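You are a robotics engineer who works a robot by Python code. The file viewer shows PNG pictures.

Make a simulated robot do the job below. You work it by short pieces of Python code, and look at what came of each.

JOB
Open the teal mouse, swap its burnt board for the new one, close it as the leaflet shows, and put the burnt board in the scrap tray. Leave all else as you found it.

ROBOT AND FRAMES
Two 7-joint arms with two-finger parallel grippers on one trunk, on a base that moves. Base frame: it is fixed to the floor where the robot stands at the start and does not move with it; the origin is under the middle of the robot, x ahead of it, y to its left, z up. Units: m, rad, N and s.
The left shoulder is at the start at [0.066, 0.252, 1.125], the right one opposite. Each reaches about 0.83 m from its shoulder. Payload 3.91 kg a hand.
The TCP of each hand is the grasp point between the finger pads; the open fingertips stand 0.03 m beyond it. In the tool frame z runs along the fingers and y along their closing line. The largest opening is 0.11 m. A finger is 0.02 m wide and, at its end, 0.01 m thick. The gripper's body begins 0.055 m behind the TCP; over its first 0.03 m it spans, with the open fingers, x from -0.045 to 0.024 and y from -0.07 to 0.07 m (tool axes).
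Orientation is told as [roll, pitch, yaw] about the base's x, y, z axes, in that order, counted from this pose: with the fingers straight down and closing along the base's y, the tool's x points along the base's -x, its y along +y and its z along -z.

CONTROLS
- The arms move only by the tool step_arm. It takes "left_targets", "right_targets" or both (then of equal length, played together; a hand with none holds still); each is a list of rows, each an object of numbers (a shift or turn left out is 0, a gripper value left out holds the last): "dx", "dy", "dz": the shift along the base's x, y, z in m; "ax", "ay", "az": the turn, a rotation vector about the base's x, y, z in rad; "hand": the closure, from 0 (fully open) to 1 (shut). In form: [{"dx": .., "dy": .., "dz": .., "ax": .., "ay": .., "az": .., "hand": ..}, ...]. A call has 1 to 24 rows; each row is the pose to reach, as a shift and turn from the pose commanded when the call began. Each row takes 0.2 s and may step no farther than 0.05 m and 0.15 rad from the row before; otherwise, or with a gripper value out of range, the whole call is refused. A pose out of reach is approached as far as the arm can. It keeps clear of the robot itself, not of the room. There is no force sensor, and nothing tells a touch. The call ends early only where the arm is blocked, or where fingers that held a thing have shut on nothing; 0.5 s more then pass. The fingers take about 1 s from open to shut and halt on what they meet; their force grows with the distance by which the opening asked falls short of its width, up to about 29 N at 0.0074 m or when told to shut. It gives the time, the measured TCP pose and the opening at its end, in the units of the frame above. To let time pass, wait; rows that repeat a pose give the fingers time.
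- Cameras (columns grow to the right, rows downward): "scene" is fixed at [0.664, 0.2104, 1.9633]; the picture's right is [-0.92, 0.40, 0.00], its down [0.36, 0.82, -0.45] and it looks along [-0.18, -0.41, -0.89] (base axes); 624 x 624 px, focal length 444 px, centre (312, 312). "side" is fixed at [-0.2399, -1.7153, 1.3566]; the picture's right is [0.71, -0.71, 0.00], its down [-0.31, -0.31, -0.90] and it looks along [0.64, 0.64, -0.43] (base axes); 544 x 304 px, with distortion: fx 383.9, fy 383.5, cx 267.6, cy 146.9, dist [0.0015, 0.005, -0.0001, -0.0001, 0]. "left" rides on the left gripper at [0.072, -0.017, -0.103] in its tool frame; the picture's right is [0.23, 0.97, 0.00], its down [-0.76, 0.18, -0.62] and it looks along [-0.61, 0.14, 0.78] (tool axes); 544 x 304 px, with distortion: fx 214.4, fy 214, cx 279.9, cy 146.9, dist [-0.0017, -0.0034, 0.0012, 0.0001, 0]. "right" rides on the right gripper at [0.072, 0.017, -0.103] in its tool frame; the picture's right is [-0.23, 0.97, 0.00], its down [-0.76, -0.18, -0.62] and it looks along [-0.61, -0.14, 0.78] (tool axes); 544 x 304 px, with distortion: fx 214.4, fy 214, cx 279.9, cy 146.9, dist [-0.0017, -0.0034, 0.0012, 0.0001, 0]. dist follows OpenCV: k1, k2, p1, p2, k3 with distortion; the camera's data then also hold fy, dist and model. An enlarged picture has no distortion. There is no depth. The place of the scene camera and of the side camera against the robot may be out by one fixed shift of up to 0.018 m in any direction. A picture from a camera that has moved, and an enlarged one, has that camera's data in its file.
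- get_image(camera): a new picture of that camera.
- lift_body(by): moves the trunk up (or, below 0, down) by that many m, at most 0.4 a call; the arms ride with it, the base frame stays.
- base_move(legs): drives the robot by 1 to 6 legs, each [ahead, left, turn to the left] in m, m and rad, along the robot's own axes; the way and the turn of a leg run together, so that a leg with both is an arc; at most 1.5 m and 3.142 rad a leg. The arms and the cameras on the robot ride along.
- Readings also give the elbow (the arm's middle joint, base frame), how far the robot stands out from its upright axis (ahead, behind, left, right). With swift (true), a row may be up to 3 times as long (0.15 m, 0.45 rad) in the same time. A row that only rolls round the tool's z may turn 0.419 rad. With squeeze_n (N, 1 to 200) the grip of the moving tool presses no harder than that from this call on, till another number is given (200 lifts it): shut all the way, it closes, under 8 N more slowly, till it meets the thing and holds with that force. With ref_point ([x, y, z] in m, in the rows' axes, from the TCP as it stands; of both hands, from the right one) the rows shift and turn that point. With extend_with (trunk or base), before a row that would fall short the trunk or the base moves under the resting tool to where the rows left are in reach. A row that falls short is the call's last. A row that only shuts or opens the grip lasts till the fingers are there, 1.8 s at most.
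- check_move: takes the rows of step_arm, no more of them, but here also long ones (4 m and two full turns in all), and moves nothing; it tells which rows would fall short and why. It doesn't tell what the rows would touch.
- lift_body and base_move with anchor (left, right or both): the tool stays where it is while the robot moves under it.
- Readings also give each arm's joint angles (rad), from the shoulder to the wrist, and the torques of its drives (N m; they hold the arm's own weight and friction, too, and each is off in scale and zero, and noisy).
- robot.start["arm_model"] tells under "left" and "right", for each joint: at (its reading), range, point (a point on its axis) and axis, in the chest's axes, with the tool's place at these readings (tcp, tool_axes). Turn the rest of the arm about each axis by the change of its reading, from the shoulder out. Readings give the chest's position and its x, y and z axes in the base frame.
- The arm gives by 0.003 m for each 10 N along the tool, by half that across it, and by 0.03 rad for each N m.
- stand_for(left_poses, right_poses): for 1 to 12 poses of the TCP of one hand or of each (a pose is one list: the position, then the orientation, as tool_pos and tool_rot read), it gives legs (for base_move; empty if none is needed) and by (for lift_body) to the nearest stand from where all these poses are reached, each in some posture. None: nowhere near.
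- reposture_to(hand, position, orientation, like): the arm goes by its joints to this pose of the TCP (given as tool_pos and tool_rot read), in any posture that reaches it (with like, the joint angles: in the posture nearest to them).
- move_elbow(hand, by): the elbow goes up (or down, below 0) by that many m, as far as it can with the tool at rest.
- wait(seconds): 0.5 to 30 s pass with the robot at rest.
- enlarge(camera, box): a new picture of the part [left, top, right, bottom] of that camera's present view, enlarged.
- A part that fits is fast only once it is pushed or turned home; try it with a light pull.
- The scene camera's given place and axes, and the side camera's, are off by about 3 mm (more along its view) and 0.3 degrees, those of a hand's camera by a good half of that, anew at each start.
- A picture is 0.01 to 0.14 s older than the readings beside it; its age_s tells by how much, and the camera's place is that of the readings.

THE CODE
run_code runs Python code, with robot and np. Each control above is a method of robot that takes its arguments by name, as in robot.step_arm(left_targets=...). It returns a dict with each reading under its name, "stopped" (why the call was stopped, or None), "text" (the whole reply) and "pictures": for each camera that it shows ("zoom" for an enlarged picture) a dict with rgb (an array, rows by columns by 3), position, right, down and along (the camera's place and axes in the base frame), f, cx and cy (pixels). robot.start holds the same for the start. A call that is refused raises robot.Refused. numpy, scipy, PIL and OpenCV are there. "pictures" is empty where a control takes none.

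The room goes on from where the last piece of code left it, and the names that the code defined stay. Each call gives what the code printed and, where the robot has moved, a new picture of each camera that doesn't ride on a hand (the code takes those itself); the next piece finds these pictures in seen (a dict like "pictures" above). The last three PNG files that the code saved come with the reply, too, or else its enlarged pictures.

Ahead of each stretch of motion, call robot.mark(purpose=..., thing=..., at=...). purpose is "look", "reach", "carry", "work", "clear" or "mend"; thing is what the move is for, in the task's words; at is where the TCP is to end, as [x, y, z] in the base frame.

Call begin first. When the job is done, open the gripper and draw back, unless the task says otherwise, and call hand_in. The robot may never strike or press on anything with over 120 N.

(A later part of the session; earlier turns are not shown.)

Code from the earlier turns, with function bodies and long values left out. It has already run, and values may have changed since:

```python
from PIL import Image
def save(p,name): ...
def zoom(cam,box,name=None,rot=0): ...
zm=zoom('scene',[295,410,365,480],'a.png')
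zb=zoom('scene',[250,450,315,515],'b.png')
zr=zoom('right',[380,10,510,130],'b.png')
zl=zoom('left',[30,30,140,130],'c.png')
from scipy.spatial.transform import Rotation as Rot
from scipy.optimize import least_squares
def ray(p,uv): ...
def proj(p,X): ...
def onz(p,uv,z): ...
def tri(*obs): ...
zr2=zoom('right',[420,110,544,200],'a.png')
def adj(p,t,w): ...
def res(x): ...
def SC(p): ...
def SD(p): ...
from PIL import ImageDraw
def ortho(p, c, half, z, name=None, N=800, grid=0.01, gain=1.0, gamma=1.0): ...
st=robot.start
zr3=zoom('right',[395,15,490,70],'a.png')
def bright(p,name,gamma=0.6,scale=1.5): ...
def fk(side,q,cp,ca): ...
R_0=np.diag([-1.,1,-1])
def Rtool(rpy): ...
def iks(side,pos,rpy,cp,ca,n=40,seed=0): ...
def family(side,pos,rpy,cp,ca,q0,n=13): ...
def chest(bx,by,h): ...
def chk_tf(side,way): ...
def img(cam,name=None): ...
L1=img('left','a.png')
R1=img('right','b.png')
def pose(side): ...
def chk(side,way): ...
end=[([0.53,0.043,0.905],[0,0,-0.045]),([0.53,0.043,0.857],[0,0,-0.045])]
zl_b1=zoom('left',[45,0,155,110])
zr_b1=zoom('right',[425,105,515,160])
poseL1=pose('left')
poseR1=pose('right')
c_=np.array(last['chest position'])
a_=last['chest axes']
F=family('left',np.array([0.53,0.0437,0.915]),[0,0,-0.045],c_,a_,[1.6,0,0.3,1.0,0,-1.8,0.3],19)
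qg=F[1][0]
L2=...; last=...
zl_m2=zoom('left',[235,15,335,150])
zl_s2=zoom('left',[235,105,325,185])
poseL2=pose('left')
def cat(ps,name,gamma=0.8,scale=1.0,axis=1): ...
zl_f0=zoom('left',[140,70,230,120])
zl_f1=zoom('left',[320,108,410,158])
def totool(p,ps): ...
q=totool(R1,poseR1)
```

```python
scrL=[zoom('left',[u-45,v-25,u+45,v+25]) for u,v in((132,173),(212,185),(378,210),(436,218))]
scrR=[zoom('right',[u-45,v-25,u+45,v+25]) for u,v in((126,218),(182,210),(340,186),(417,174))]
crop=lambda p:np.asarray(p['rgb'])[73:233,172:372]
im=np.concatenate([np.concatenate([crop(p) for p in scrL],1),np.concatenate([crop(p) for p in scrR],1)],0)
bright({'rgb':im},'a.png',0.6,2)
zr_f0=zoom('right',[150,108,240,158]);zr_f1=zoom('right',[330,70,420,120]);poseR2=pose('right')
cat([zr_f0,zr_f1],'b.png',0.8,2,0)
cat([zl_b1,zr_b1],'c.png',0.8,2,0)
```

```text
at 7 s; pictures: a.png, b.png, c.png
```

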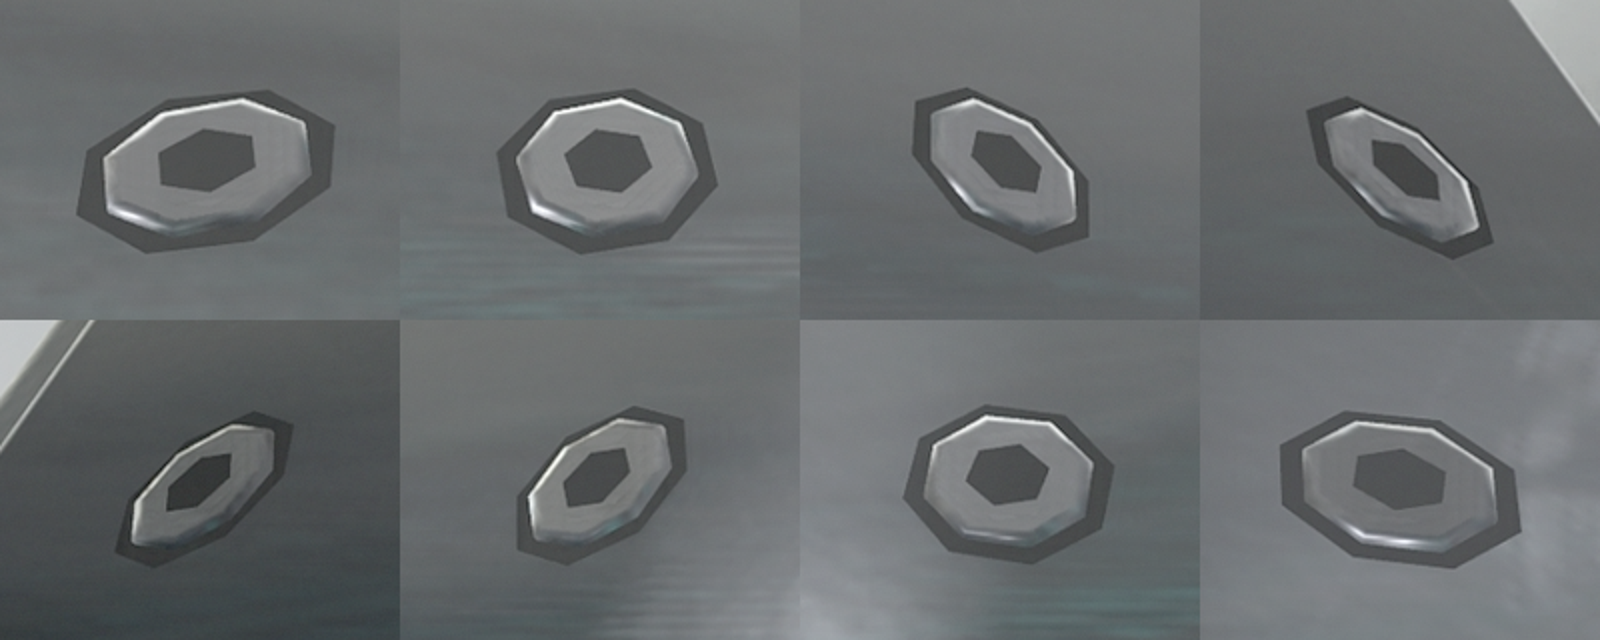

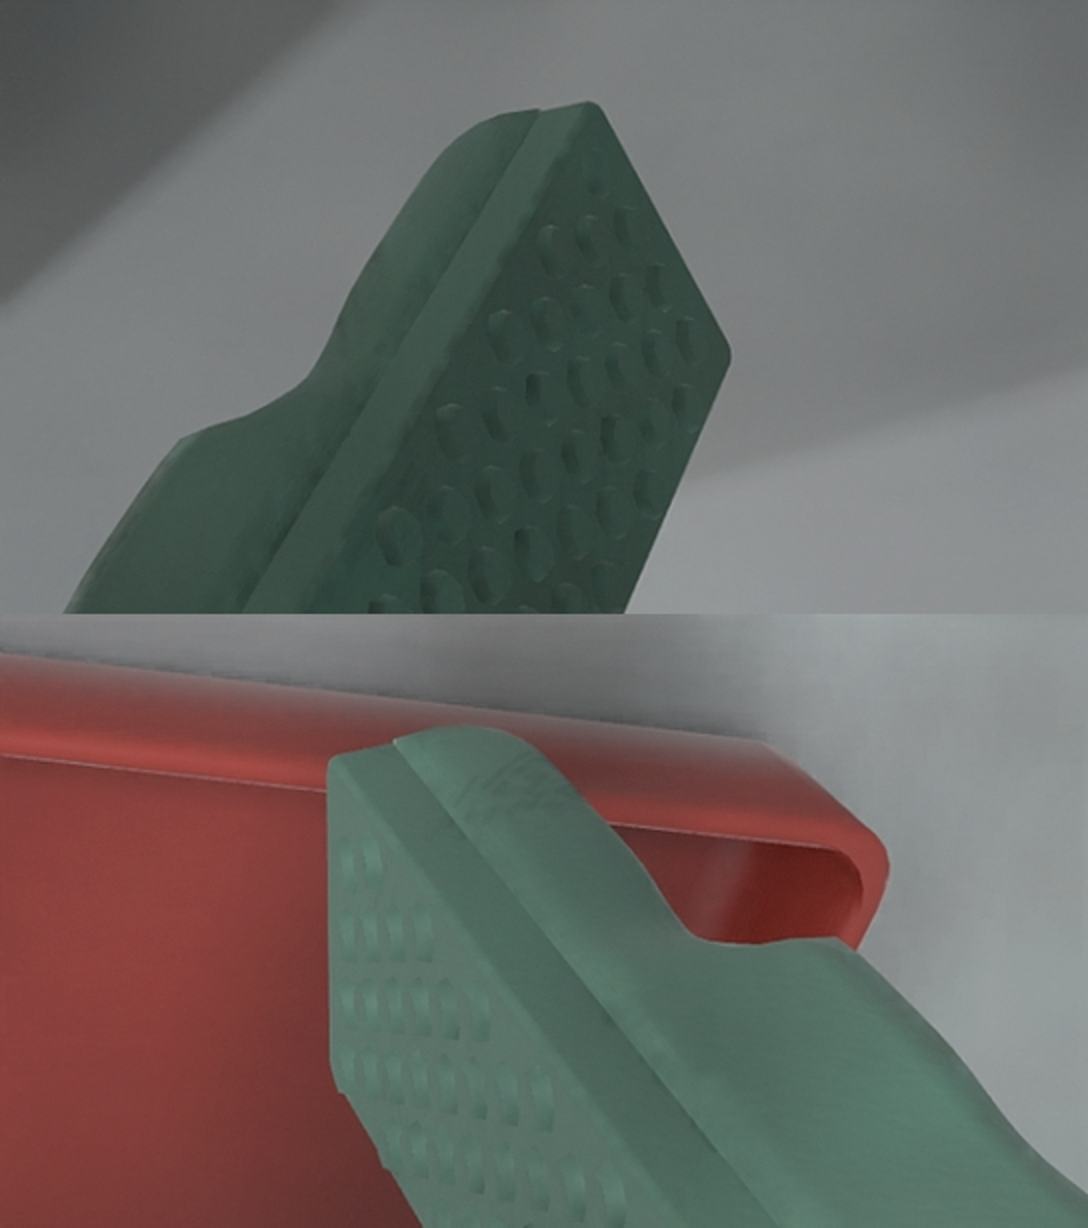

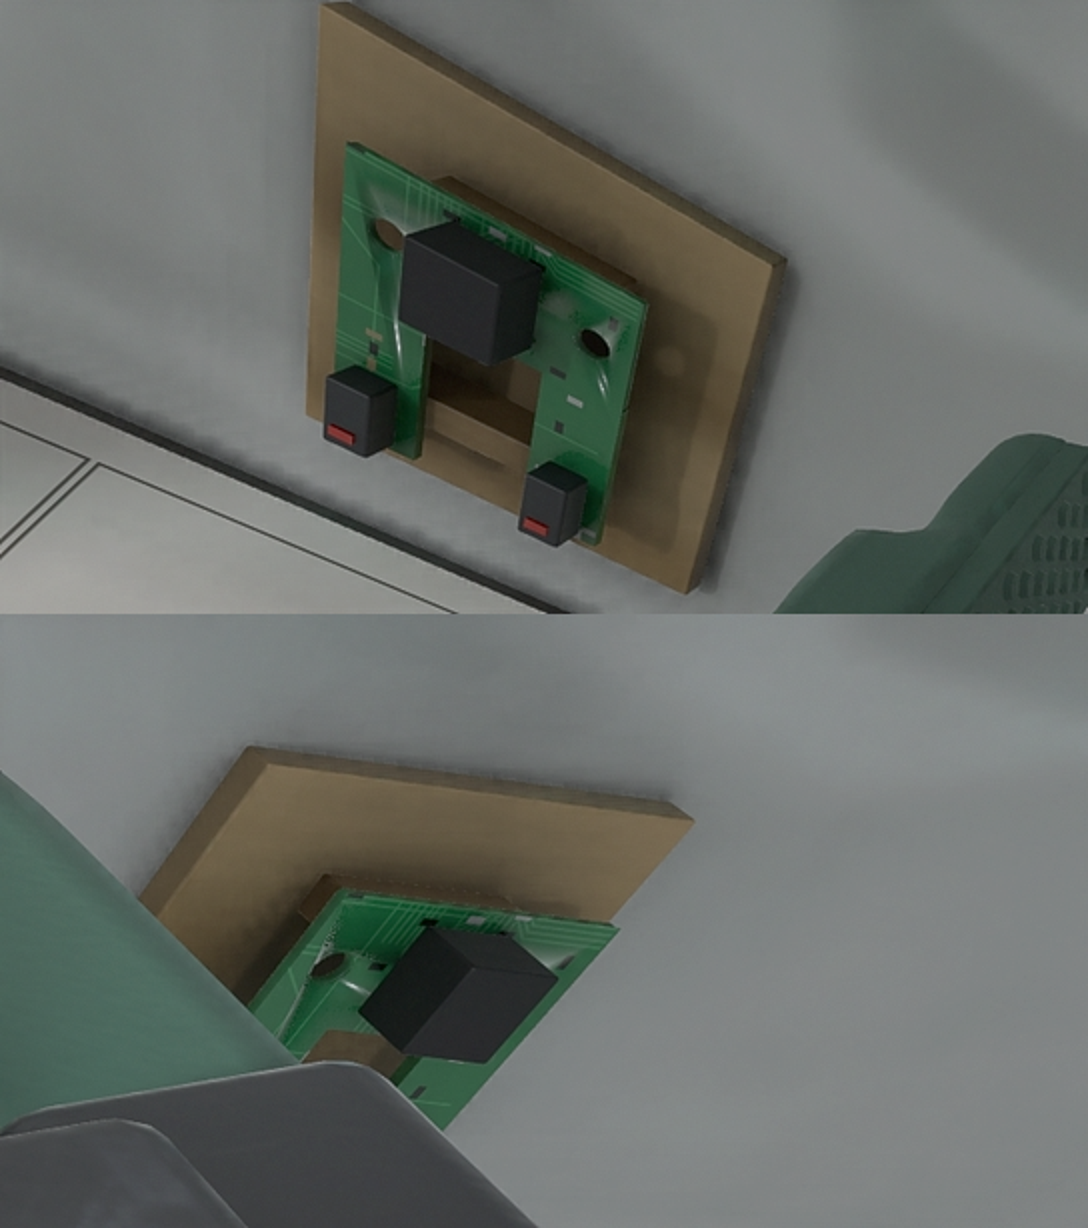

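```python
def nominal(side):
    s=1 if side=='left' else -1
    al=np.array([-0.606,0.142*s,0.7826]);al/=np.linalg.norm(al)
    ri=np.array([al[1],-al[0],0]);ri/=np.linalg.norm(ri)
    return np.array([0.0723,-0.017*s,-0.103]),np.stack([ri,np.cross(al,ri),al],1)
def toolfromcam(p,side):
    t,M=nominal(side);C=np.stack([p['right'],p['down'],p['along']],1)
    R=Rot.from_matrix(C@M.T).as_matrix();return np.array(p['position'])-R@t,R
def viewpose(p,side,ps=None):
    t,R=toolfromcam(p,side)
    if ps is not None:
        R2=ps[1].as_matrix()@R_0;R=Rot.from_matrix(np.stack([R,R2])).mean().as_matrix()
        t=(np.array(p['position'])-R@nominal(side)[0]+ps[0])/2
    return t,R
def handcam(p,side,T,m):
    t,M=nominal(side);t=t+m[:3];M=Rot.from_rotvec(m[3:]).as_matrix()@M
    q=dict(p);q['position']=T[0]+T[1]@t;C=T[1]@M;q['right'],q['down'],q['along']=C.T;return q
I3=(np.zeros(3),np.eye(3))
ps0={sd:(np.array(st[sd+'_tool_pos']),Rot.from_euler('xyz',st[sd+'_tool_rot'])) for sd in('left','right')}
views={'l0':('left',viewpose(zl,'left',ps0['left']),True),'r0':('right',viewpose(zr,'right',ps0['right']),True),
       'l1':('left',viewpose(zl_b1,'left',poseL1),False),'r1':('right',viewpose(zr_b1,'right',poseR1),False),
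       'l2':('left',viewpose(zl_s2,'left',poseL2),False)}
h=lambda u,v:((u-.5)/2,(v%614-.5)/2)
sc=lambda u,v:((u%400-.5)/2+172,(v%320-.5)/2+73)
P={
'stNR':[('s',zb,(398,123)),('l0',zl,(134,27)),('l1',zl_b1,h(321,5)),('r1',zr_b1,h(267,765)),('l2',zl_s2,h(441,461))],
'stNL':[('s',zb,(483,355)),('l0',zl,(368,83)),('r0',zr2,(208,82)),('l1',zl_b1,h(773,267)),('r1',zr_b1,h(695,820)),('l2',zl_s2,h(792,517))],
'stFL':[('s',zb,(216,467)),('l1',zl_b1,h(686,595))],
'stFR':[('s',zb,(137,230)),('l1',zl_b1,h(306,414))],
'stNLb':[('l1',zl_b1,h(789,260)),('r1',zr_b1,h(672,801)),('l2',zl_s2,h(789,499))],
'redR':[('s',zb,(210,262)),('l0',zl,(217,241)),('l1',zl_b1,h(341,436))],
'redL':[('s',zb,(247,371)),('l0',zl,(313,261)),('l1',zl_b1,h(535,528))],
'holeL':[('s',zb,(375,320)),('l0',zl,(302,154)),('l1',zl_b1,h(595,342))],
'bNL':[('s',zb,(423,324)),('l0',zl,(313,121)),('r0',zr2,(190,122)),('l1',zl_b1,h(643,304)),('r1',zr_b1,h(620,929))],
'bNR':[('s',zb,(371,175)),('l0',zl,(159,90)),('l1',zl_b1,h(346,145)),('r1',zr_b1,h(349,896))],
'cNL':[('l1',zl_b1,h(498,283)),('r1',zr_b1,h(557,978)),('l0',zl,(238,134))],
'cNR':[('l1',zl_b1,h(405,235)),('r1',zr_b1,h(475,968)),('l0',zl,(191,122))],
'cFL':[('l1',zl_b1,h(490,365)),('r1',zr_b1,h(484,1063)),('l0',zl,(253,179))],
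'slNR':[('s',zm,(269,287)),('r0',zr,(261,215)),('l2',zl_s2,h(485,55))],
'slNL':[('s',zm,(278,319)),('r0',zr,(282,213)),('l2',zl_s2,h(561,70))],
'slFR':[('s',zm,(185,322)),('r0',zr,(241,254)),('l2',zl_s2,h(447,193))],
'slFL':[('s',zm,(196,353)),('r0',zr,(260,252)),('l2',zl_s2,h(516,206))],
}
own={'left':[(zl_f0,h(719,118),'n',-1),(zl_f0,h(719,446),'f',-1),(zl_f1,h(489,699),'n',1),(zl_f1,h(348,962),'f',1),
   (scrL[0],sc(207,160),'o',-1),(scrL[1],sc(608,160),'i',-1),(scrL[2],sc(1006,162),'i',1),(scrL[3],sc(1405,169),'o',1)],
 'right':[(zr_f0,h(598,100),'n',-1),(zr_f0,h(734,357),'f',-1),(zr_f1,h(328,757),'n',1),(zr_f1,h(330,1074),'f',1),
   (scrR[0],sc(199,482),'o',-1),(scrR[1],sc(597,477),'i',-1),(scrR[2],sc(1007,474),'i',1),(scrR[3],sc(1399,479),'o',1)]}
def runBA(P,views):
    global MNT,SCN,PT,VW
    vk=list(views);pk=list(P);n0=12+6+3+7;n1=n0+6*len(vk)
    def unpack(x):
        m={'left':x[0:6],'right':x[6:12]};V={}
        for i,k in enumerate(vk):
            sd,(t,R),old=views[k];d=x[n0+6*i:n0+6*i+6]
            t=t+d[:3];R=Rot.from_rotvec(d[3:]).as_matrix()@R
            if old:
                Q=Rot.from_euler('z',x[20]).as_matrix();t=Q@t+[x[18],x[19],0];R=Q@R
            V[k]=(sd,(t,R))
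        return m,V
    def cam(k,p,x,m,V):return adj(p,x[12:15],x[15:18]) if k=='s' else handcam(p,V[k][0],V[k][1],m[V[k][0]])
    def res(x):
        m,V=unpack(x);g=x[21:28];o=[]
        for i,n in enumerate(pk):
            for k,p,uv in P[n]:o+=list((proj(cam(k,p,x,m,V),x[n1+3*i:n1+3*i+3])-uv)/1.0)
        for sd in own:
            for p,uv,kind,s in own[sd]:
                X={'n':(g[0],s*g[1],g[2]),'f':(-g[0],s*g[1],g[2]),'o':(g[3],s*g[5],g[4]),'i':(g[3],s*g[6],g[4])}[kind]
                o+=list((proj(handcam(p,sd,I3,m[sd]),np.array(X))-uv)/(2 if kind in'nf' else 0.7))
            o+=list(m[sd][:3]/0.0015)+list(m[sd][3:]/0.003)
        o+=list(x[12:15]/0.01)+list(x[15:18]/0.005)+list(x[18:21]/0.002)
        o+=list((g-[0.01,0.055,0.03,0.024,-0.05,0.045,0.028])/[0.0005,0.0005,0.0005,0.005,0.01,0.01,0.01])
        o+=list((x[n0:n1].reshape(-1,6)/np.array([0.0003]*3+[0.0012]*3)).ravel())
        return np.array(o)
    x=np.zeros(n1+3*len(pk));x[21:28]=[0.01,0.055,0.03,0.024,-0.05,0.045,0.028]
    m,V=unpack(x)
    for i,n in enumerate(pk):x[n1+3*i:n1+3*i+3]=tri(*[(cam(k,p,x,m,V),uv) for k,p,uv in P[n]])[0]
    s=least_squares(res,x,x_scale=1e-3,loss='soft_l1',f_scale=2);x=s.x
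    sg=np.sqrt(np.diag(np.linalg.inv(s.jac.T@s.jac)))
    print('cost',s.cost,len(s.fun)-len(x),'max',np.abs(s.fun).max())
    print('L',x[:6],sg[:6]);print('R',x[6:12]);print('scene',x[12:18],'odo',x[18:21],'geom',x[21:28])
    MNT,VW=unpack(x);SCN=x[12:18].copy();PT={n:x[n1+3*i:n1+3*i+3] for i,n in enumerate(pk)}
    for i,n in enumerate(pk):print(n,PT[n],sg[n1+3*i:n1+3*i+3])
runBA(P,views)
def SC(p):return adj(p,SCN[:3],SCN[3:])
def HC(p,side,ps=None):return handcam(p,side,viewpose(p,side,ps),MNT[side])
def TC(p,side):return handcam(p,side,(np.zeros(3),R_0),MNT[side])   # hand-fixed frame, axes like base when hand is straight
ortho(SC(zm),(0.54,0.045),0.07,0.828,'a.png',gamma=0.7)
ortho(handcam(zl_m2,'left',VW['l2'][1],MNT['left']),(0.54,0.045),0.07,0.832,'b.png',gamma=0.7)
```

```text
cost 21.957166291227356 95 max 2.4332550379431837
L [-0.0016 -0.0002  0.0007  0.0009  0.0001  0.0002] [0.0005 0.0002 0.0008 0.0007 0.002  0.0009]
R [ 0.0002  0.0017 -0.0009 -0.0017 -0.0009  0.0005]
scene [-0.0011  0.0063 -0.0041  0.0001 -0.001  -0.    ] odo [ 0.0003  0.0009 -0.0005] geom [ 0.0097  0.0552  0.03    0.0231 -0.063   0.0454  0.0249]
stNR [0.6446 0.0473 0.8229] [0.0006 0.0004 0.001 ]
stNL [0.6463 0.1071 0.8228] [0.0006 0.0004 0.001 ]
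stFL [0.7166 0.1044 0.8223] [0.0008 0.0005 0.0013]
stFR [0.7146 0.0448 0.8226] [0.0008 0.0005 0.0012]
stNLb [0.6463 0.1073 0.8185] [0.0007 0.0004 0.0011]
redR [0.6999 0.0618 0.8406] [0.0007 0.0005 0.0011]
redL [0.7008 0.0889 0.8406] [0.0007 0.0004 0.0011]
holeL [0.6677 0.0899 0.8329] [0.0007 0.0004 0.0011]
bNL [0.6569 0.0958 0.8338] [0.0006 0.0004 0.001 ]
bNR [0.6559 0.058  0.8344] [0.0006 0.0004 0.001 ]
cNL [0.6596 0.0822 0.843 ] [0.0006 0.0004 0.001 ]
cNR [0.6592 0.0709 0.8431] [0.0006 0.0004 0.001 ]
cFL [0.6732 0.0819 0.843 ] [0.0007 0.0004 0.001 ]
slNR [0.5518 0.0404 0.8521] [0.0006 0.0004 0.0011]
slNL [0.5527 0.0493 0.8515] [0.0006 0.0004 0.0011]
slFR [0.5757 0.0391 0.8462] [0.0006 0.0004 0.0011]
slFL [0.5762 0.0479 0.8462] [0.0006 0.0004 0.0011]
at 7 s; pictures: a.png, b.png
```

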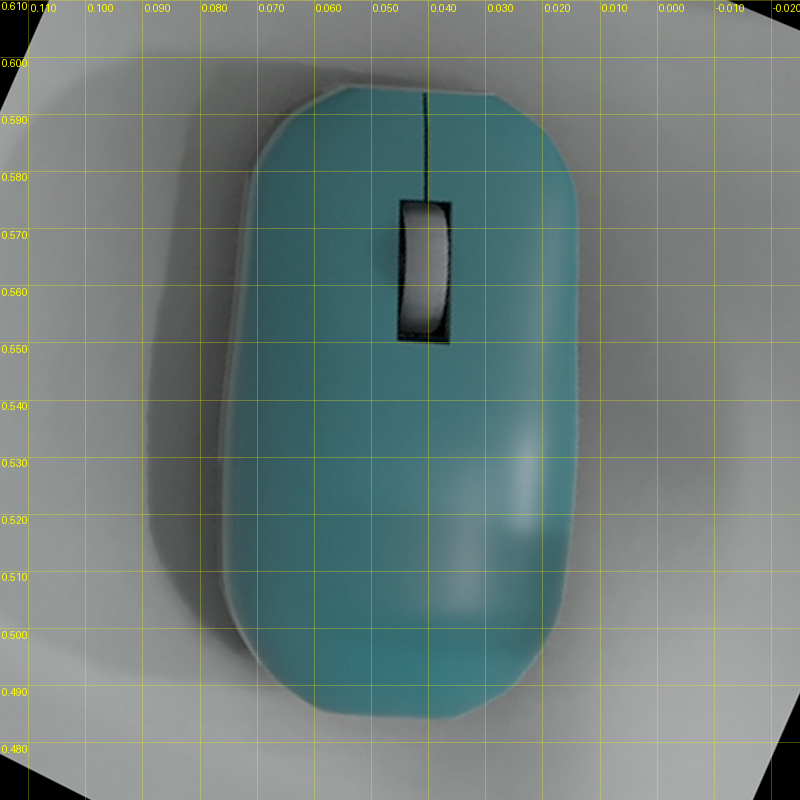

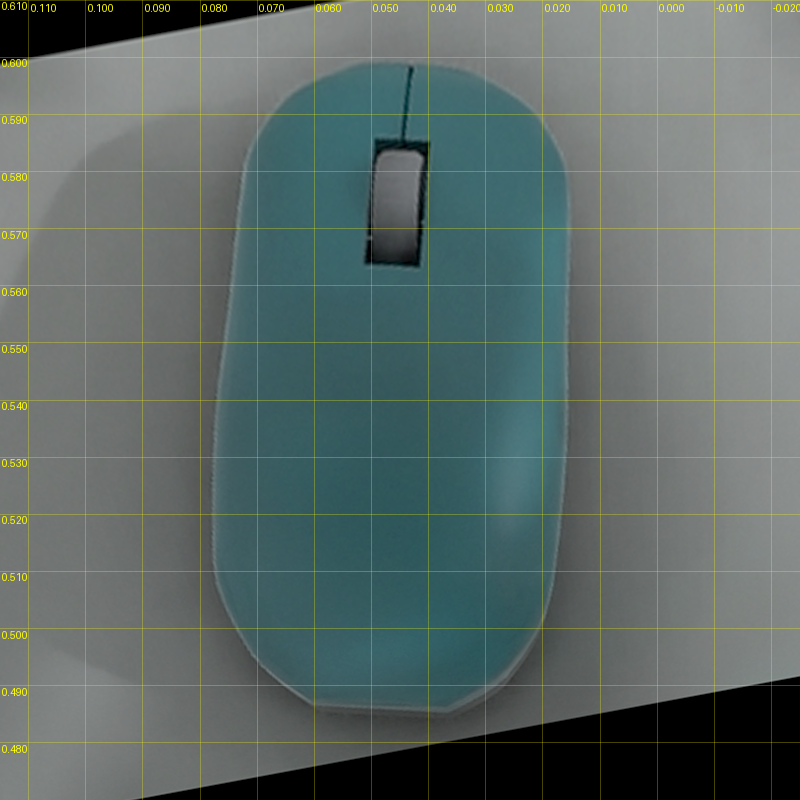

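```python
from scipy.spatial.transform import Slerp
from scipy.interpolate import PchipInterpolator
CMD={'left':[np.array([0.53,0.0437,0.915]),Rot.from_euler('xyz',[0,0,-0.045])],'right':list(pose('right'))}
HAND={'left':0.0,'right':0.0}
def gap2h(g):return float(np.clip(1-g/0.11,0,1))
def rows_abs(side,poses,hands=None):
    p0,r0=CMD[side];rows=[]
    for i,(p,r_) in enumerate(poses):
        d=np.array(p)-p0;a=(r_*r0.inv()).as_rotvec()
        row=dict(dx=float(d[0]),dy=float(d[1]),dz=float(d[2]),ax=float(a[0]),ay=float(a[1]),az=float(a[2]))
        if hands is not None and hands[i] is not None:row['hand']=float(hands[i])
        rows.append(row)
    return rows
def path(side,way,rpy=None,n=None,step=0.03,rad=0.02,rs=(0,1)):
    p0,r0=CMD[side];W=[p0]+[np.array(w,float) for w in way];pts=[W[0]]
    for i in range(1,len(W)-1):
        a,b,c=W[i-1:i+2];la=np.linalg.norm(b-a);lc=np.linalg.norm(c-b)
        s_=b+(a-b)/la*min(rad,la/2);e_=b+(c-b)/lc*min(rad*2,lc/2)
        pts+=[(1-t)**2*s_+2*t*(1-t)*b+t*t*e_ for t in np.linspace(0,1,10)]
    pts=np.array(pts+[W[-1]]);s=np.r_[0,np.cumsum(np.linalg.norm(np.diff(pts,axis=0),axis=1))]
    r1=r0 if rpy is None else (rpy if isinstance(rpy,Rot) else Rot.from_euler('xyz',rpy))
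    if n is None:n=int(min(24,max(2,np.ceil(1.35*s[-1]/step),np.ceil(1.4*(r1*r0.inv()).magnitude()/0.13))))
    t=np.arange(1,n+1)/n;u=0.3*t+0.7*(3*t*t-2*t**3)
    dv=(r1*r0.inv()).as_rotvec()
    return [(np.array([np.interp(k*s[-1],s,pts[:,j]) for j in range(3)]),Rot.from_rotvec(dv*np.clip((k-rs[0])/(rs[1]-rs[0]),0,1))*r0) for k in u]
def report(side):
    p,r_=pose(side)
    print(side,'pos',p,'rot',last[side+'_tool_rot'],'err mm',((p-CMD[side][0])*1000).round(1),'gap',last[side+'_finger_gap'],'elbow',last[side+'_elbow'],'tq',last[side+'_joint torques'],'stop',last['stopped'])
def play(L=None,R=None,lh=None,rh=None,check=True,**kw):
    global last
    args={}
    for sd,ps,hd in(('left',L,lh),('right',R,rh)):
        if ps is None:continue
        if hd is not None and np.isscalar(hd):hd=[hd]*len(ps)
        args[sd+'_targets']=rows_abs(sd,ps,hd)
    if check:
        c=robot.check_move(**args)['text']
        if 'every row is in reach' not in c:raise RuntimeError(c)
    last=robot.step_arm(**args,**kw)
    for sd,ps in(('left',L),('right',R)):
        if ps is not None:CMD[sd]=[np.array(ps[-1][0]),ps[-1][1]];report(sd)
    if last['stopped']:print(last['text'])
def grip(side,hv,**kw):
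    ps=[tuple(CMD[side])]
    play(**({'L':ps,'lh':hv} if side=='left' else {'R':ps,'rh':hv}),check=False,**kw)
robot.mark(purpose='reach',thing='top shell of the teal mouse',at=[0.531,0.046,0.859])
play(L=path('left',[[0.531,0.046,0.859]],[0,0,-0.055],n=5),lh=gap2h(0.078))
L3=img('left','a.png');zl_m3=zoom('left',[190,0,400,200]);poseL3=pose('left')
ortho(HC(zl_m3,'left',poseL3),(0.54,0.045),0.07,0.831,'b.png',gamma=0.7)
bright(zoom('side',[100,62,160,96]),'c.png',0.8,2)
```

```text
left pos [0.5316 0.0462 0.8591] rot [0.002, 0.0, -0.053] err mm [0.6 0.2 0.1] gap 0.0782 elbow [0.3019, 0.2507, 1.0175] tq [15.71, -0.66, 8.35, 0.51, 0.3, -0.02, -0.26] stop None
at 8 s; pictures: scene, side, a.png, b.png, c.png
```

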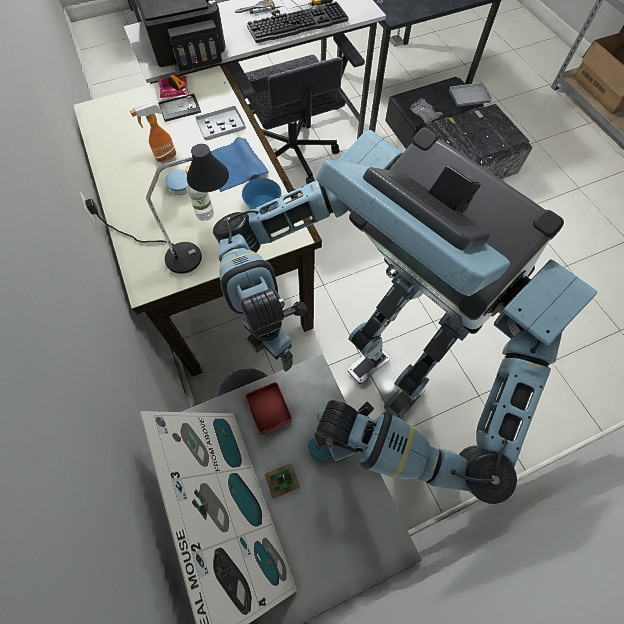

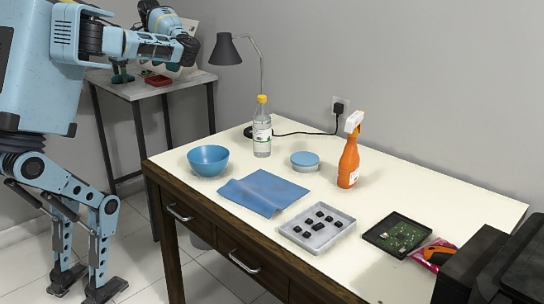

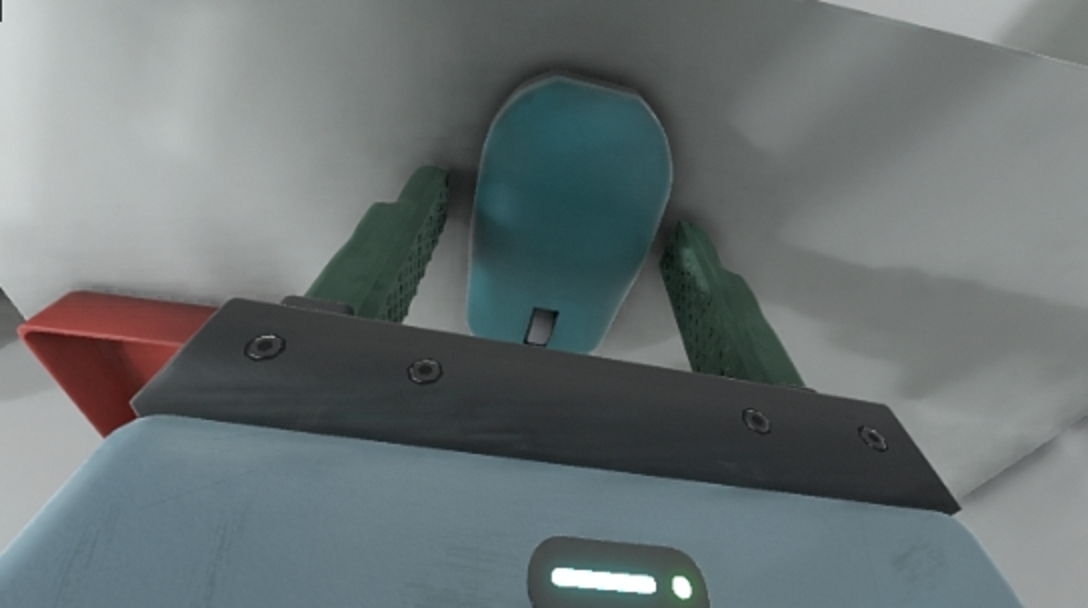

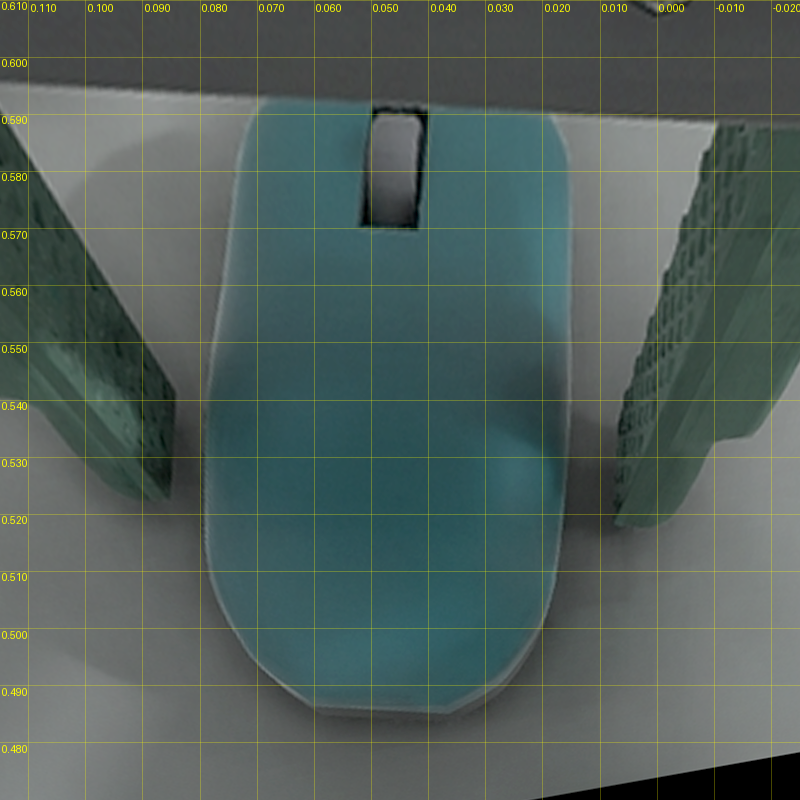

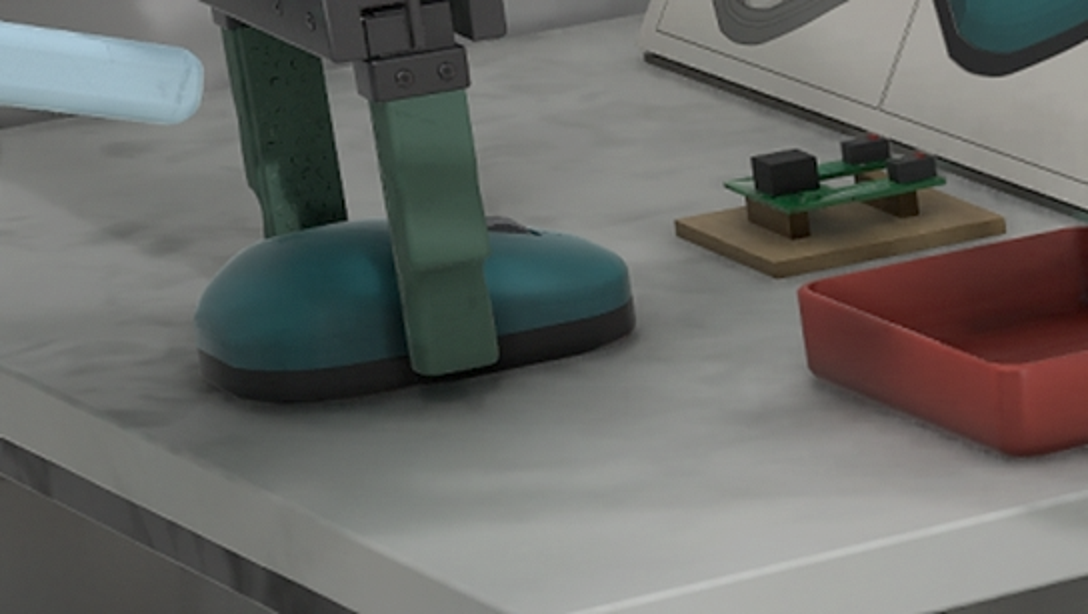

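```python
robot.mark(purpose='work',thing='top shell of the teal mouse',at=[0.531,0.046,0.859])
zl_rear0=zoom('left',[230,25,340,90])
grip('left',1.0,squeeze_n=14)
zl_rear1=zoom('left',[230,25,340,90]);zl_m4=zoom('left',[190,0,400,200]);poseL4=pose('left');zl_slot4=zoom('left',[225,135,315,185])
cat([zl_rear0,zl_rear1],'a.png',0.7,2,0)
zside4=zoom('side',[102,66,147,91]);bright(zside4,'c.png',0.7,2)
```

```text
left pos [0.5313 0.0454 0.858 ] rot [0.002, 0.002, -0.053] err mm [ 0.3 -0.6 -1. ] gap 0.0594 elbow [0.301, 0.2465, 1.0196] tq [15.82, -0.96, 8.45, 0.91, 0.37, -0.05, -0.19] stop None
at 10 s; pictures: scene, side, a.png, c.png
```

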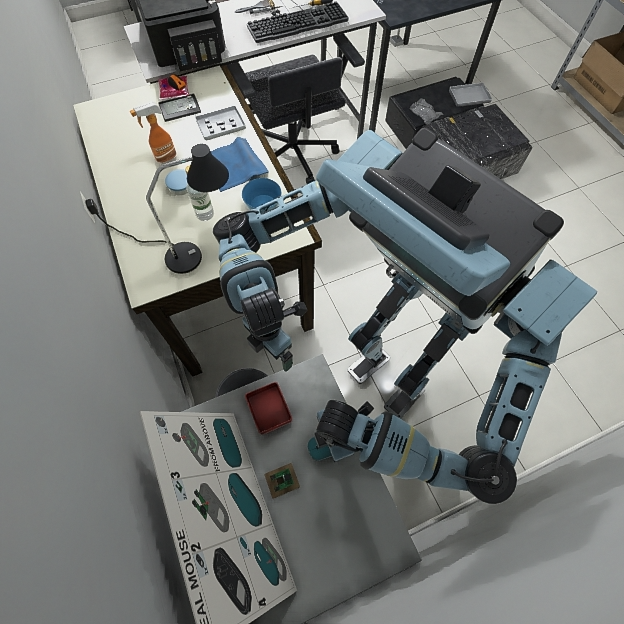

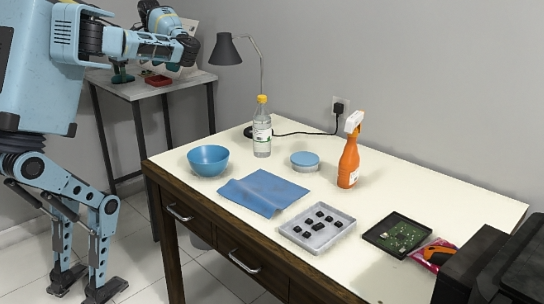

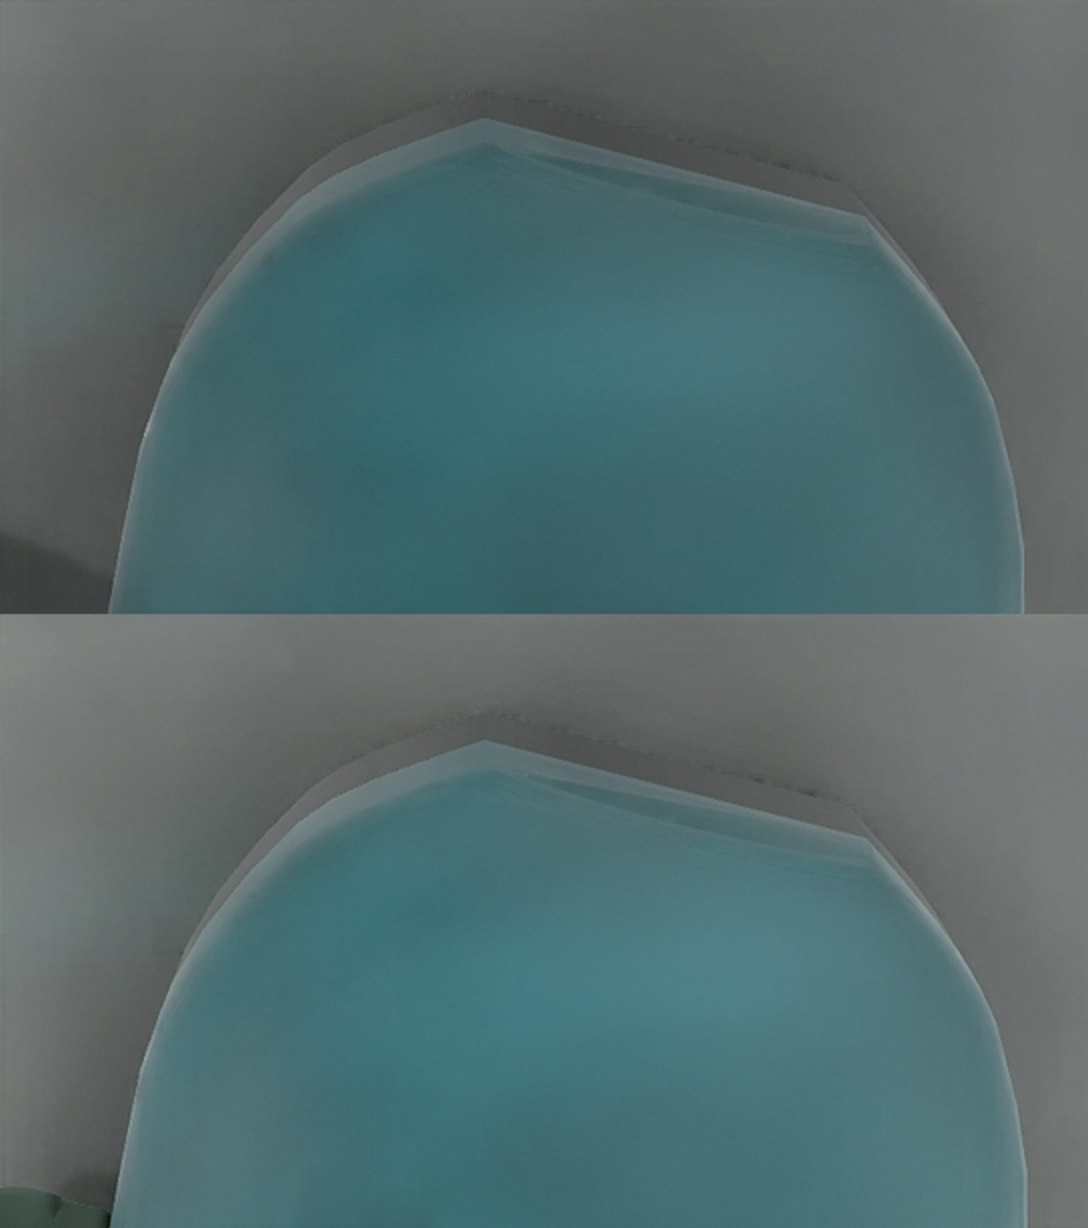

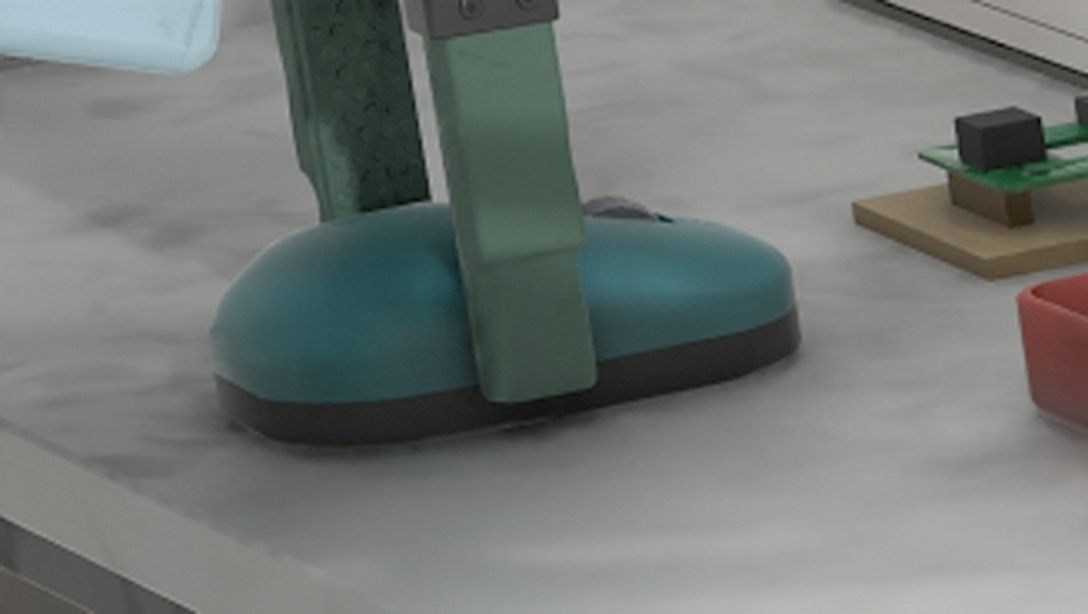

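```python
r0c=handcam(zr3,'right',VW['r0'][1],MNT['right']);l3c=HC(zl_rear0,'left',poseL3)
print('seam R',tri((r0c,(252.5,74.5)),(l3c,h(485,118))),'seam L',tri((r0c,(388,49.5)),(l3c,h(864,217))))
print('bot R',tri((r0c,(229,66.5)),(l3c,h(483,90))),'bot L',tri((r0c,(358,42.5)),(l3c,h(846,184))))
# side camera fitted on known points
obs=[(PT['stNR'],(993,261)),(PT['stNL'],(852,204)),(PT['bNL'],(918,153)),(PT['bNR'],(1003,189)),(tri((r0c,(388,49.5)),(l3c,h(864,217)))[0],(214,373))]
def f(x):return np.r_[np.concatenate([proj(adj(zside4,x[:3],x[3:]),X)-np.array(h(*uv)) for X,uv in obs]),x[:3]/0.01,x[3:]/0.005]
s=least_squares(f,np.zeros(6));SDN=s.x;print(s.fun)
def SD(p):return adj(p,SDN[:3],SDN[3:])
T=viewpose(zl_m4,'left',poseL4);print(T[0])
im=Image.open('c.png').convert('RGB');d=ImageDraw.Draw(im)
for zt_ in (0.03,):
    q=[T[0]+T[1]@np.array([x,-y,zt_]) for x,y in((0.01,0.0297),(0.01,0.0397),(-0.01,0.0397),(-0.01,0.0297),(0.01,0.0297))]
    d.line([tuple(v) for v in proj(SD(zside4),np.array(q))*2+.5],fill='yellow')
im.crop((380,250,700,470)).resize((1280,880),Image.BICUBIC).save('a.png')
bright(zoom('left',[200,70,290,120]),'b.png',0.7,2)
```

```text
seam R (array([0.4859, 0.0368, 0.8287]), array([0.0002, 0.0002])) seam L (array([0.4872, 0.0608, 0.8288]), array([0.0002, 0.0002]))
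bot R (array([0.4858, 0.0366, 0.821 ]), array([0.0002, 0.0002])) bot L (array([0.4873, 0.0609, 0.8201]), array([0.0002, 0.0002]))
[-2.1105  0.2661  0.527   0.3744  0.4669  0.5764  0.8881 -1.3262  0.2194  0.1389 -0.185   0.515  -0.8045 -1.0523  0.1989 -0.088 ]
[0.5304 0.0456 0.8587]
at 10 s; pictures: a.png, b.png
```

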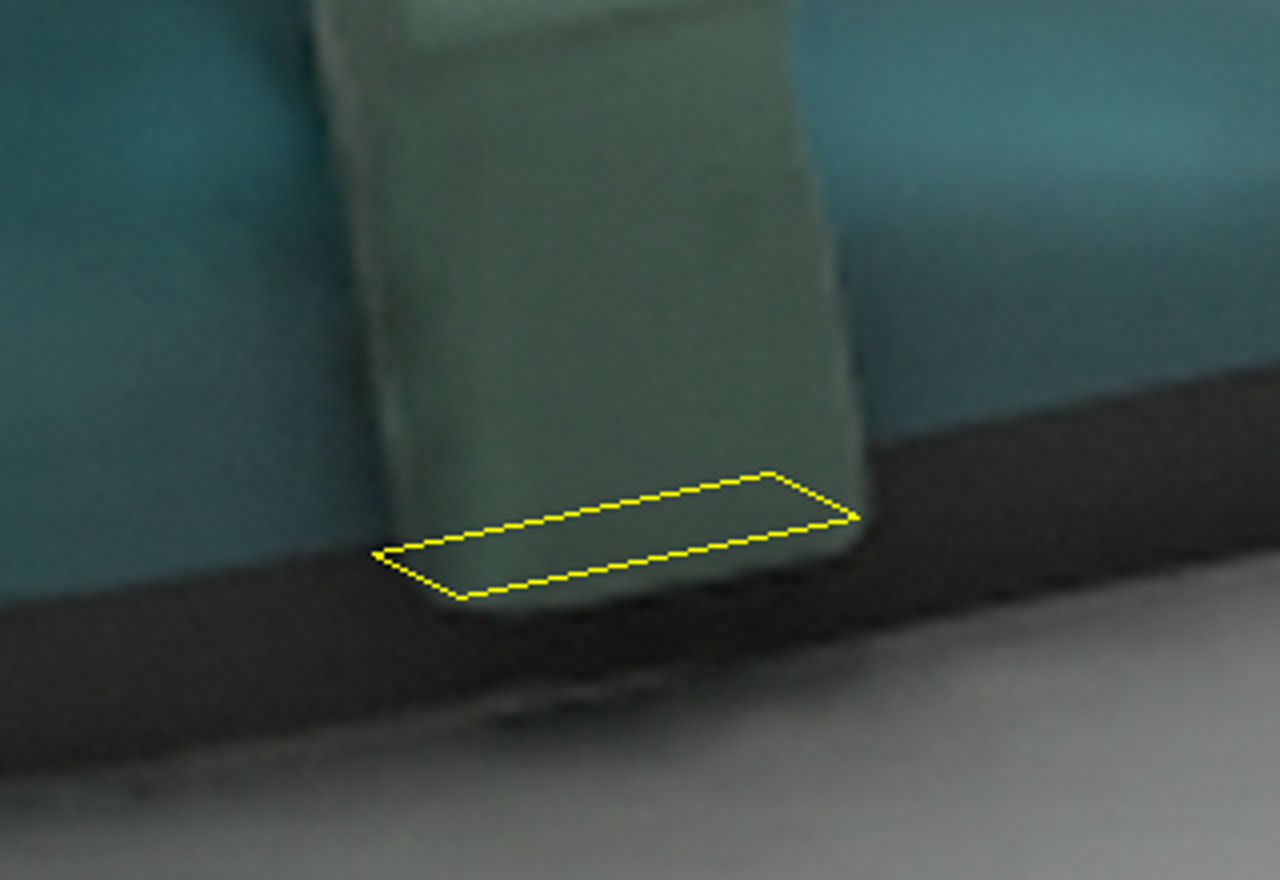

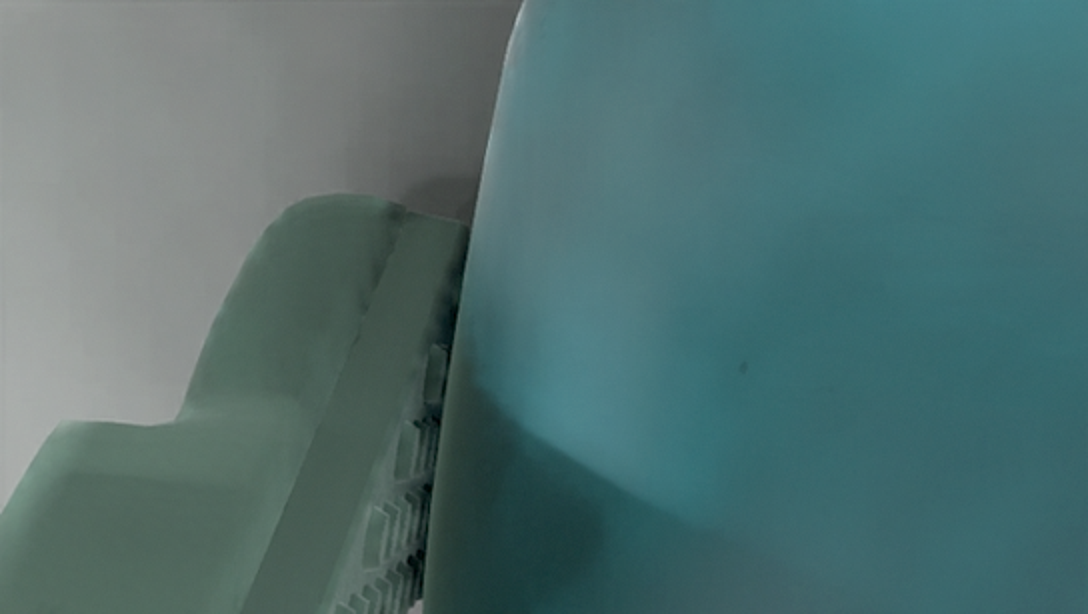

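```python
robot.mark(purpose='mend',thing='top shell of the teal mouse',at=[0.531,0.046,0.8632])
p0,r0=CMD['left']
play(L=[(p0,r0),(p0+[0,0.0002,0.003],r0),(p0+[0,0.0002,0.0042],r0)],lh=gap2h(0.067))
bright(zoom('side',[102,66,147,91]),'b.png',0.7,2)
robot.mark(purpose='work',thing='top shell of the teal mouse',at=[0.531,0.046,0.8632])
grip('left',1.0,squeeze_n=14)
zl_rear2=zoom('left',[230,25,340,90]);zl_m5=zoom('left',[190,0,400,200]);poseL5=pose('left');zl_slot5=zoom('left',[225,135,315,185]);cmdTop=[CMD['left'][0].copy(),CMD['left'][1]]
cat([zl_rear2,zl_slot5],'a.png',0.7,2,0)
zside5=zoom('side',[102,66,147,91]);bright(zside5,'c.png',0.7,2)
print(viewpose(zl_m5,'left',poseL5))
```

```text
left pos [0.5297 0.0445 0.8627] rot [0.002, 0.0, -0.053] err mm [-1.3 -1.7 -0.5] gap 0.0682 elbow [0.3049, 0.2519, 1.0215] tq [16.15, -0.57, 8.23, 0.58, 0.45, -0.18, -0.23] stop None
left pos [0.5297 0.0445 0.8627] rot [0.002, 0.0, -0.053] err mm [-1.3 -1.7 -0.5] gap 0.0594 elbow [0.3049, 0.2519, 1.0215] tq [16.11, -0.87, 8.35, 0.5, 0.34, -0.15, -0.22] stop None
(array([0.5297, 0.0451, 0.8635]), array([[-0.9985,  0.0545,  0.0002],
       [ 0.0545,  0.9985,  0.0014],
       [-0.0001,  0.0014, -1.    ]]))
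at 11 s; pictures: scene, side, b.png, a.png, c.png
```

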